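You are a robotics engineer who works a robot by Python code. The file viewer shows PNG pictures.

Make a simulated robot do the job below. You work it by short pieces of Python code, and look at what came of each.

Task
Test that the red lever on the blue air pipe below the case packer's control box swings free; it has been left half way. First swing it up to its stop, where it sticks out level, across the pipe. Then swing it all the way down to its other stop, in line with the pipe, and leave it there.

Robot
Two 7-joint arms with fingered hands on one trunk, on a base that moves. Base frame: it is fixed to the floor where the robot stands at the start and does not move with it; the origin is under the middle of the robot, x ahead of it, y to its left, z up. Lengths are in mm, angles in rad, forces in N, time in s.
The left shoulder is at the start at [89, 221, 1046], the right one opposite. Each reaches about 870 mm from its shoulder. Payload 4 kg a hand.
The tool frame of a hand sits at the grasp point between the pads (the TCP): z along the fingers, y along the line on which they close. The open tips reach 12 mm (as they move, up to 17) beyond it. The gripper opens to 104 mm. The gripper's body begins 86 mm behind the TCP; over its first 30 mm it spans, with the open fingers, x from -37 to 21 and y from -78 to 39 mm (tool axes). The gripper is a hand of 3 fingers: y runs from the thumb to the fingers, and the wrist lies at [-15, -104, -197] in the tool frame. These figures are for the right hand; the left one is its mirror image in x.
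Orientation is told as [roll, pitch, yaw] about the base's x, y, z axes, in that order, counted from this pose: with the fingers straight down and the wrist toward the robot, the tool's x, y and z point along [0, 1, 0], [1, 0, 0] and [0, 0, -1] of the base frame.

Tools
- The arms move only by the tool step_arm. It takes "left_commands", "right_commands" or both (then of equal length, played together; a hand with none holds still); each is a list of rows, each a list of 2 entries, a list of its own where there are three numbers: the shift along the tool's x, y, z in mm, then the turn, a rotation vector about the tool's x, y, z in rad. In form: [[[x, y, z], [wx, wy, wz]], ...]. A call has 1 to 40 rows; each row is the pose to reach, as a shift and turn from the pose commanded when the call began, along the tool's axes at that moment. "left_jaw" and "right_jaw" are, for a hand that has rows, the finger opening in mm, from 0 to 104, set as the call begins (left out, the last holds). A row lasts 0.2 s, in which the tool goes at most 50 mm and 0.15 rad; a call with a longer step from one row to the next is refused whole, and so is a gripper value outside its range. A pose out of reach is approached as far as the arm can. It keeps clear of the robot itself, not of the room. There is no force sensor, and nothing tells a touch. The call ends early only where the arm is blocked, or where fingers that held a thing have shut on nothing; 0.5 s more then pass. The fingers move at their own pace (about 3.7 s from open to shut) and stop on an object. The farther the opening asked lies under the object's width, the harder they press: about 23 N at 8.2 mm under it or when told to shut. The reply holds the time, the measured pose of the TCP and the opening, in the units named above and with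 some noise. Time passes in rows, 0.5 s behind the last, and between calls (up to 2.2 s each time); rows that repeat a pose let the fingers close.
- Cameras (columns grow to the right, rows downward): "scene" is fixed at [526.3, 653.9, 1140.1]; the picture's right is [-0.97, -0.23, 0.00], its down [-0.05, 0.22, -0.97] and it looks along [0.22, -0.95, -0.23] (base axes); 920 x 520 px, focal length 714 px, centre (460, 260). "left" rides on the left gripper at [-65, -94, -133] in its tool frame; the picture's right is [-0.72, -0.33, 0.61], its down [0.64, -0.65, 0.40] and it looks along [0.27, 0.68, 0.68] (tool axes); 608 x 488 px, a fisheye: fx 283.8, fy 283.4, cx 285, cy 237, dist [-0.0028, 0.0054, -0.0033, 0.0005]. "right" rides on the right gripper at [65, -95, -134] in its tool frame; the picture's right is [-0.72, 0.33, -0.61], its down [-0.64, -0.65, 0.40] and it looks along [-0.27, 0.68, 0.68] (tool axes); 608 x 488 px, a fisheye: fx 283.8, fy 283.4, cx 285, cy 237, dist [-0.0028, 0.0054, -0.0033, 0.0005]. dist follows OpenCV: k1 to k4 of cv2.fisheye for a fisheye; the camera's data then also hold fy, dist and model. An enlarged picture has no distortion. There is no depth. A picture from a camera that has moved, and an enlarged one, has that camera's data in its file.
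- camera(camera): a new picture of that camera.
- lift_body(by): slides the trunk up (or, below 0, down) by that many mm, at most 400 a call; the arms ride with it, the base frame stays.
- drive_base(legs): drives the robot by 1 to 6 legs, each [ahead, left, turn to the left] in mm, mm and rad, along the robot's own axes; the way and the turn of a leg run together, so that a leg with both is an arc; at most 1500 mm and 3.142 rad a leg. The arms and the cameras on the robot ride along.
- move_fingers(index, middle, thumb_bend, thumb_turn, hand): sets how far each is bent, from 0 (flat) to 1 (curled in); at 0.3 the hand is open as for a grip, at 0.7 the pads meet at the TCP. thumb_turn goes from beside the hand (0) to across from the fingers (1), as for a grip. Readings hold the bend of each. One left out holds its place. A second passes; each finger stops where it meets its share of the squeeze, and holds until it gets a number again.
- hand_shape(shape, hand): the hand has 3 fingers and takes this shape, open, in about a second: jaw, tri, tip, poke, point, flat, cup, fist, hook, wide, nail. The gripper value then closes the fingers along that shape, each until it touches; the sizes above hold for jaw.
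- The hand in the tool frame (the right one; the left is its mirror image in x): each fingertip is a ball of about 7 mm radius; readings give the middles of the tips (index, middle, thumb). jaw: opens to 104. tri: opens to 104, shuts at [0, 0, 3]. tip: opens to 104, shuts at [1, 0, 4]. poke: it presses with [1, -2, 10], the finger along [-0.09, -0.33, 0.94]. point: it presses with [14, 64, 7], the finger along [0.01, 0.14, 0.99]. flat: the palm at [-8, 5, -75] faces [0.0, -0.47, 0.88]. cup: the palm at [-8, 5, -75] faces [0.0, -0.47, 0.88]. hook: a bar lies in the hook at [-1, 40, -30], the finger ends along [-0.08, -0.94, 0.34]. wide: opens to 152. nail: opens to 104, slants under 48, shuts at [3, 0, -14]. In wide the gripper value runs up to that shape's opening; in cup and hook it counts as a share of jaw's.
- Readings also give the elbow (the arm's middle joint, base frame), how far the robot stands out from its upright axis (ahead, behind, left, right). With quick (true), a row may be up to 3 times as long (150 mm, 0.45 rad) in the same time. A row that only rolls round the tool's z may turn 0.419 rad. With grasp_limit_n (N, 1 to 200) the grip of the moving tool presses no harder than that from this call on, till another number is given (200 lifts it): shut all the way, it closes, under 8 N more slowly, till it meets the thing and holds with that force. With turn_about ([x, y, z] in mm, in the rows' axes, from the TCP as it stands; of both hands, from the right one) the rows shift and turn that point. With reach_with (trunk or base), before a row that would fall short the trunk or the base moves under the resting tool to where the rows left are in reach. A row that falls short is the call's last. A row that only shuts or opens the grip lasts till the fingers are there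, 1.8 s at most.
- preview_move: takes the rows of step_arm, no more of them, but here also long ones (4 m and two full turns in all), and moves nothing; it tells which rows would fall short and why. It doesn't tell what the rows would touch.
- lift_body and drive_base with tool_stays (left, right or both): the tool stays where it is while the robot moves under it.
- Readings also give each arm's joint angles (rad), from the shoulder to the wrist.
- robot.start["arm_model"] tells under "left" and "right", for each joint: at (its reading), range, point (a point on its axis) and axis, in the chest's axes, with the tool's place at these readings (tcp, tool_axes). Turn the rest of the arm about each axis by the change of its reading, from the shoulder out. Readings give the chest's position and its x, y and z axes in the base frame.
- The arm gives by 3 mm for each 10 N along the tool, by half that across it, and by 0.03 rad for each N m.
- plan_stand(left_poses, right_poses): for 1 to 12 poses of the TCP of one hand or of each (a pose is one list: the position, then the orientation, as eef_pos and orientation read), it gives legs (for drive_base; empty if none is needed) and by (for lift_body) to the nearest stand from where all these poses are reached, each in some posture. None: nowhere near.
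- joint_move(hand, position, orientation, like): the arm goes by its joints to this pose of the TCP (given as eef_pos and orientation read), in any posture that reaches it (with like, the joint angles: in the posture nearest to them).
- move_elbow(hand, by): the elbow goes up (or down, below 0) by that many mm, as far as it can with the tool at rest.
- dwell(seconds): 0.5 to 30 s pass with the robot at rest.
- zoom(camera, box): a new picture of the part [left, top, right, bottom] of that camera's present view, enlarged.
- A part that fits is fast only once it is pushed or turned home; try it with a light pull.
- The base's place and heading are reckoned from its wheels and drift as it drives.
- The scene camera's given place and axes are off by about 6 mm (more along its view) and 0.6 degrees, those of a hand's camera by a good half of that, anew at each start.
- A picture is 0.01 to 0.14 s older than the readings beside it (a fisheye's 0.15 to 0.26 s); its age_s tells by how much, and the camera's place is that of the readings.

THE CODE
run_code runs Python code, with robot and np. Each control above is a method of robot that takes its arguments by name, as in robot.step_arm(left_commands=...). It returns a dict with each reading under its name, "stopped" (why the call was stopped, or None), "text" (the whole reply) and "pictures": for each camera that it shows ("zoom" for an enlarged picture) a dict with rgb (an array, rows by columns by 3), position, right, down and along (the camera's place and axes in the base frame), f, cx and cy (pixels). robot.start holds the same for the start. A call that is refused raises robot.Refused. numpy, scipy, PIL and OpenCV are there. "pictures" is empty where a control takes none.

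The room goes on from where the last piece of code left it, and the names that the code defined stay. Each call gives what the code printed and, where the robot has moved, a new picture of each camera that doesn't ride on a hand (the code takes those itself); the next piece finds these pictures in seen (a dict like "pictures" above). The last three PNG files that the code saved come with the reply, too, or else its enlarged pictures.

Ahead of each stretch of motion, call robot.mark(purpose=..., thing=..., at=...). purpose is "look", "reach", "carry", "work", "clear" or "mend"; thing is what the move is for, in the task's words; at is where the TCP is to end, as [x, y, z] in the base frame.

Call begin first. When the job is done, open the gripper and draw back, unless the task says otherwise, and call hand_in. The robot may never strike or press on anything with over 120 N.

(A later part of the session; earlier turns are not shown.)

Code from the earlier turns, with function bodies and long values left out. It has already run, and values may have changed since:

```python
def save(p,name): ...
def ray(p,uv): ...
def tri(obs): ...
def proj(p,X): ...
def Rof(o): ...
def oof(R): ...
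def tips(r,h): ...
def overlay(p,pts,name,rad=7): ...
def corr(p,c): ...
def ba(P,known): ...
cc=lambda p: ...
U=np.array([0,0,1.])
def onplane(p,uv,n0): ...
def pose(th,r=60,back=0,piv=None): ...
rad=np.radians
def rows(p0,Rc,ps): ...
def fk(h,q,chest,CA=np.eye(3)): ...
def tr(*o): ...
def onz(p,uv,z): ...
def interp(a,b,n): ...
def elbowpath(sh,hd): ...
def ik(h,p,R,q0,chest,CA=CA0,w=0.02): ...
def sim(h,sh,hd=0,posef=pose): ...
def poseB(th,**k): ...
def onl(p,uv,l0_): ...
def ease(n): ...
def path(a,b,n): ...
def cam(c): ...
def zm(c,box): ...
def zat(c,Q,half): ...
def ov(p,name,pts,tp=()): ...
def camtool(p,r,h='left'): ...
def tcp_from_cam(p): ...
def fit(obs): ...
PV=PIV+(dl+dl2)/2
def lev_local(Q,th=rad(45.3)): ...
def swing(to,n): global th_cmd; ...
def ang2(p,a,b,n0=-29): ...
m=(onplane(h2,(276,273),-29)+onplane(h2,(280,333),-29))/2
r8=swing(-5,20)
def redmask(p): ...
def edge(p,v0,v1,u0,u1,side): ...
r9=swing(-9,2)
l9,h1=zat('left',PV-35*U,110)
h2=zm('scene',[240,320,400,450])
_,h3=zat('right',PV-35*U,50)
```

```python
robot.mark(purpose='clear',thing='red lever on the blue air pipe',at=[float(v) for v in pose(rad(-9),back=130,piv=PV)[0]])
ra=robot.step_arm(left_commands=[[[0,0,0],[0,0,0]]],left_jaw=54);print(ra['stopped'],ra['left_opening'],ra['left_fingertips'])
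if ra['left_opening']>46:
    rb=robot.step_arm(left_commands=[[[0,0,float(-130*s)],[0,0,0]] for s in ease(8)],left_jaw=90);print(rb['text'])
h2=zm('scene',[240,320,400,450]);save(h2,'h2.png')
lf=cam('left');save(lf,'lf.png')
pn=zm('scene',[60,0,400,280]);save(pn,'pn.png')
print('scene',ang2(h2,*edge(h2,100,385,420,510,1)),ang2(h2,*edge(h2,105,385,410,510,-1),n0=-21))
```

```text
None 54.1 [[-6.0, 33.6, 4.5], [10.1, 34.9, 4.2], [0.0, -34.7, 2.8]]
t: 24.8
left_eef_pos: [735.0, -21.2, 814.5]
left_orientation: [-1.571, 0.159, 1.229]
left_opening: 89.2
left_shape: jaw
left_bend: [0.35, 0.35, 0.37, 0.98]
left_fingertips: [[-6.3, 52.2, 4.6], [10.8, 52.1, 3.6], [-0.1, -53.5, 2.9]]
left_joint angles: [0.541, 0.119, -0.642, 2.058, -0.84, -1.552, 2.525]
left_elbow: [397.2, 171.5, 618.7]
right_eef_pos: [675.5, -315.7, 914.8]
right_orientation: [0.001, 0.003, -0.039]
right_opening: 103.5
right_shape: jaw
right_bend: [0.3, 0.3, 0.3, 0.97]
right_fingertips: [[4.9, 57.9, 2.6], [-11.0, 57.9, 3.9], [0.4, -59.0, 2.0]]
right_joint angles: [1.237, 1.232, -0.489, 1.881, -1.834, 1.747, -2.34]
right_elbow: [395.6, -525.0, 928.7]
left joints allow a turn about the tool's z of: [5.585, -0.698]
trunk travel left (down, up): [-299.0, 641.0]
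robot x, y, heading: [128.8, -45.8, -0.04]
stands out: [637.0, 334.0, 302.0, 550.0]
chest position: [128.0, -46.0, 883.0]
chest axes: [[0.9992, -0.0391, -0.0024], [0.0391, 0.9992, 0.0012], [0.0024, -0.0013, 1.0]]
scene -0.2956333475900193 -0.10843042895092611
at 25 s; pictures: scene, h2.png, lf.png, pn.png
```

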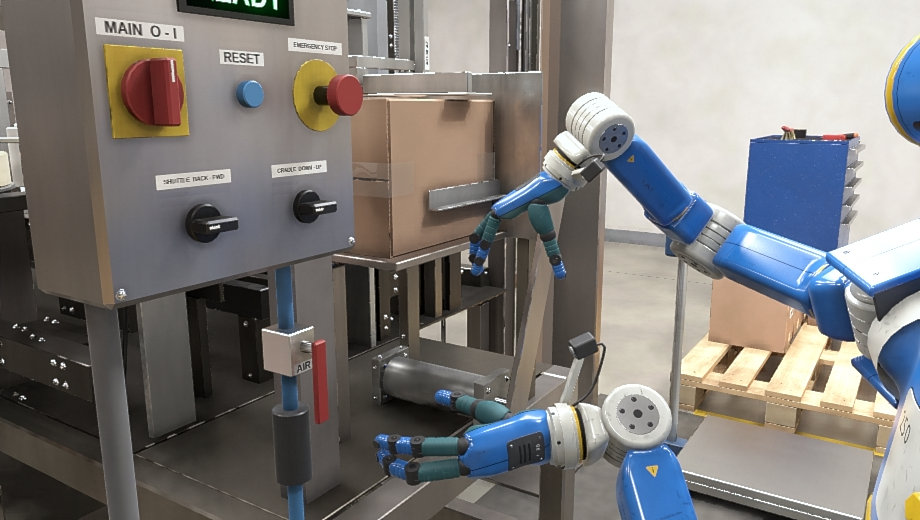

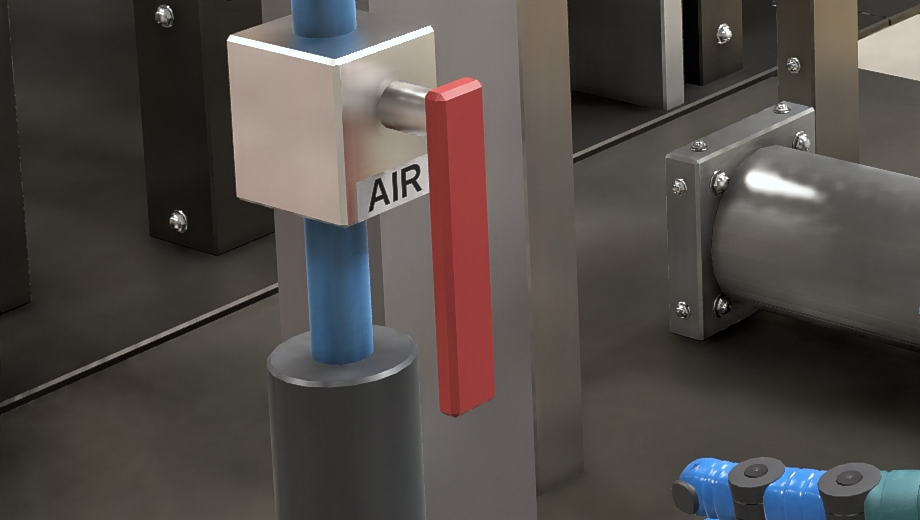

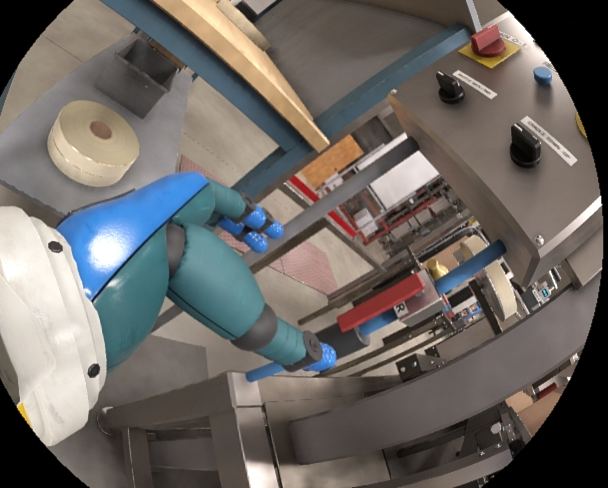

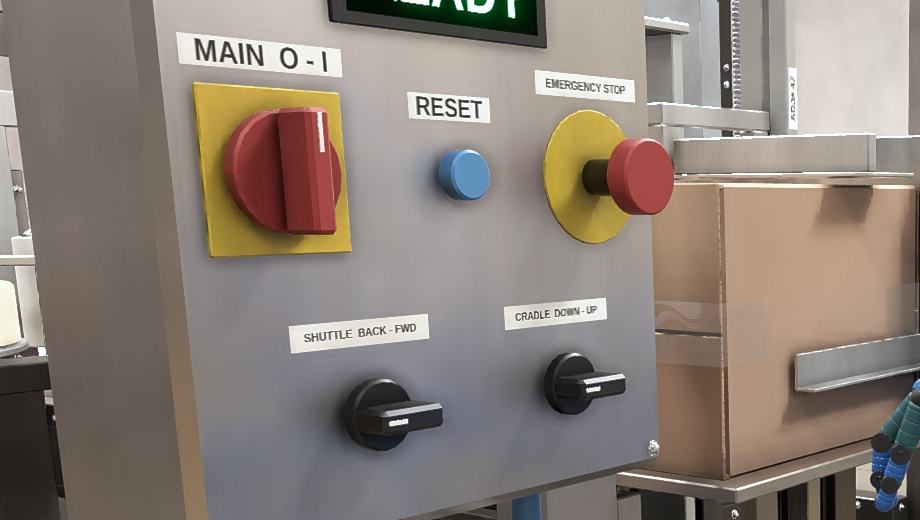

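Request:
hand_in()

```text
Handed in.
```

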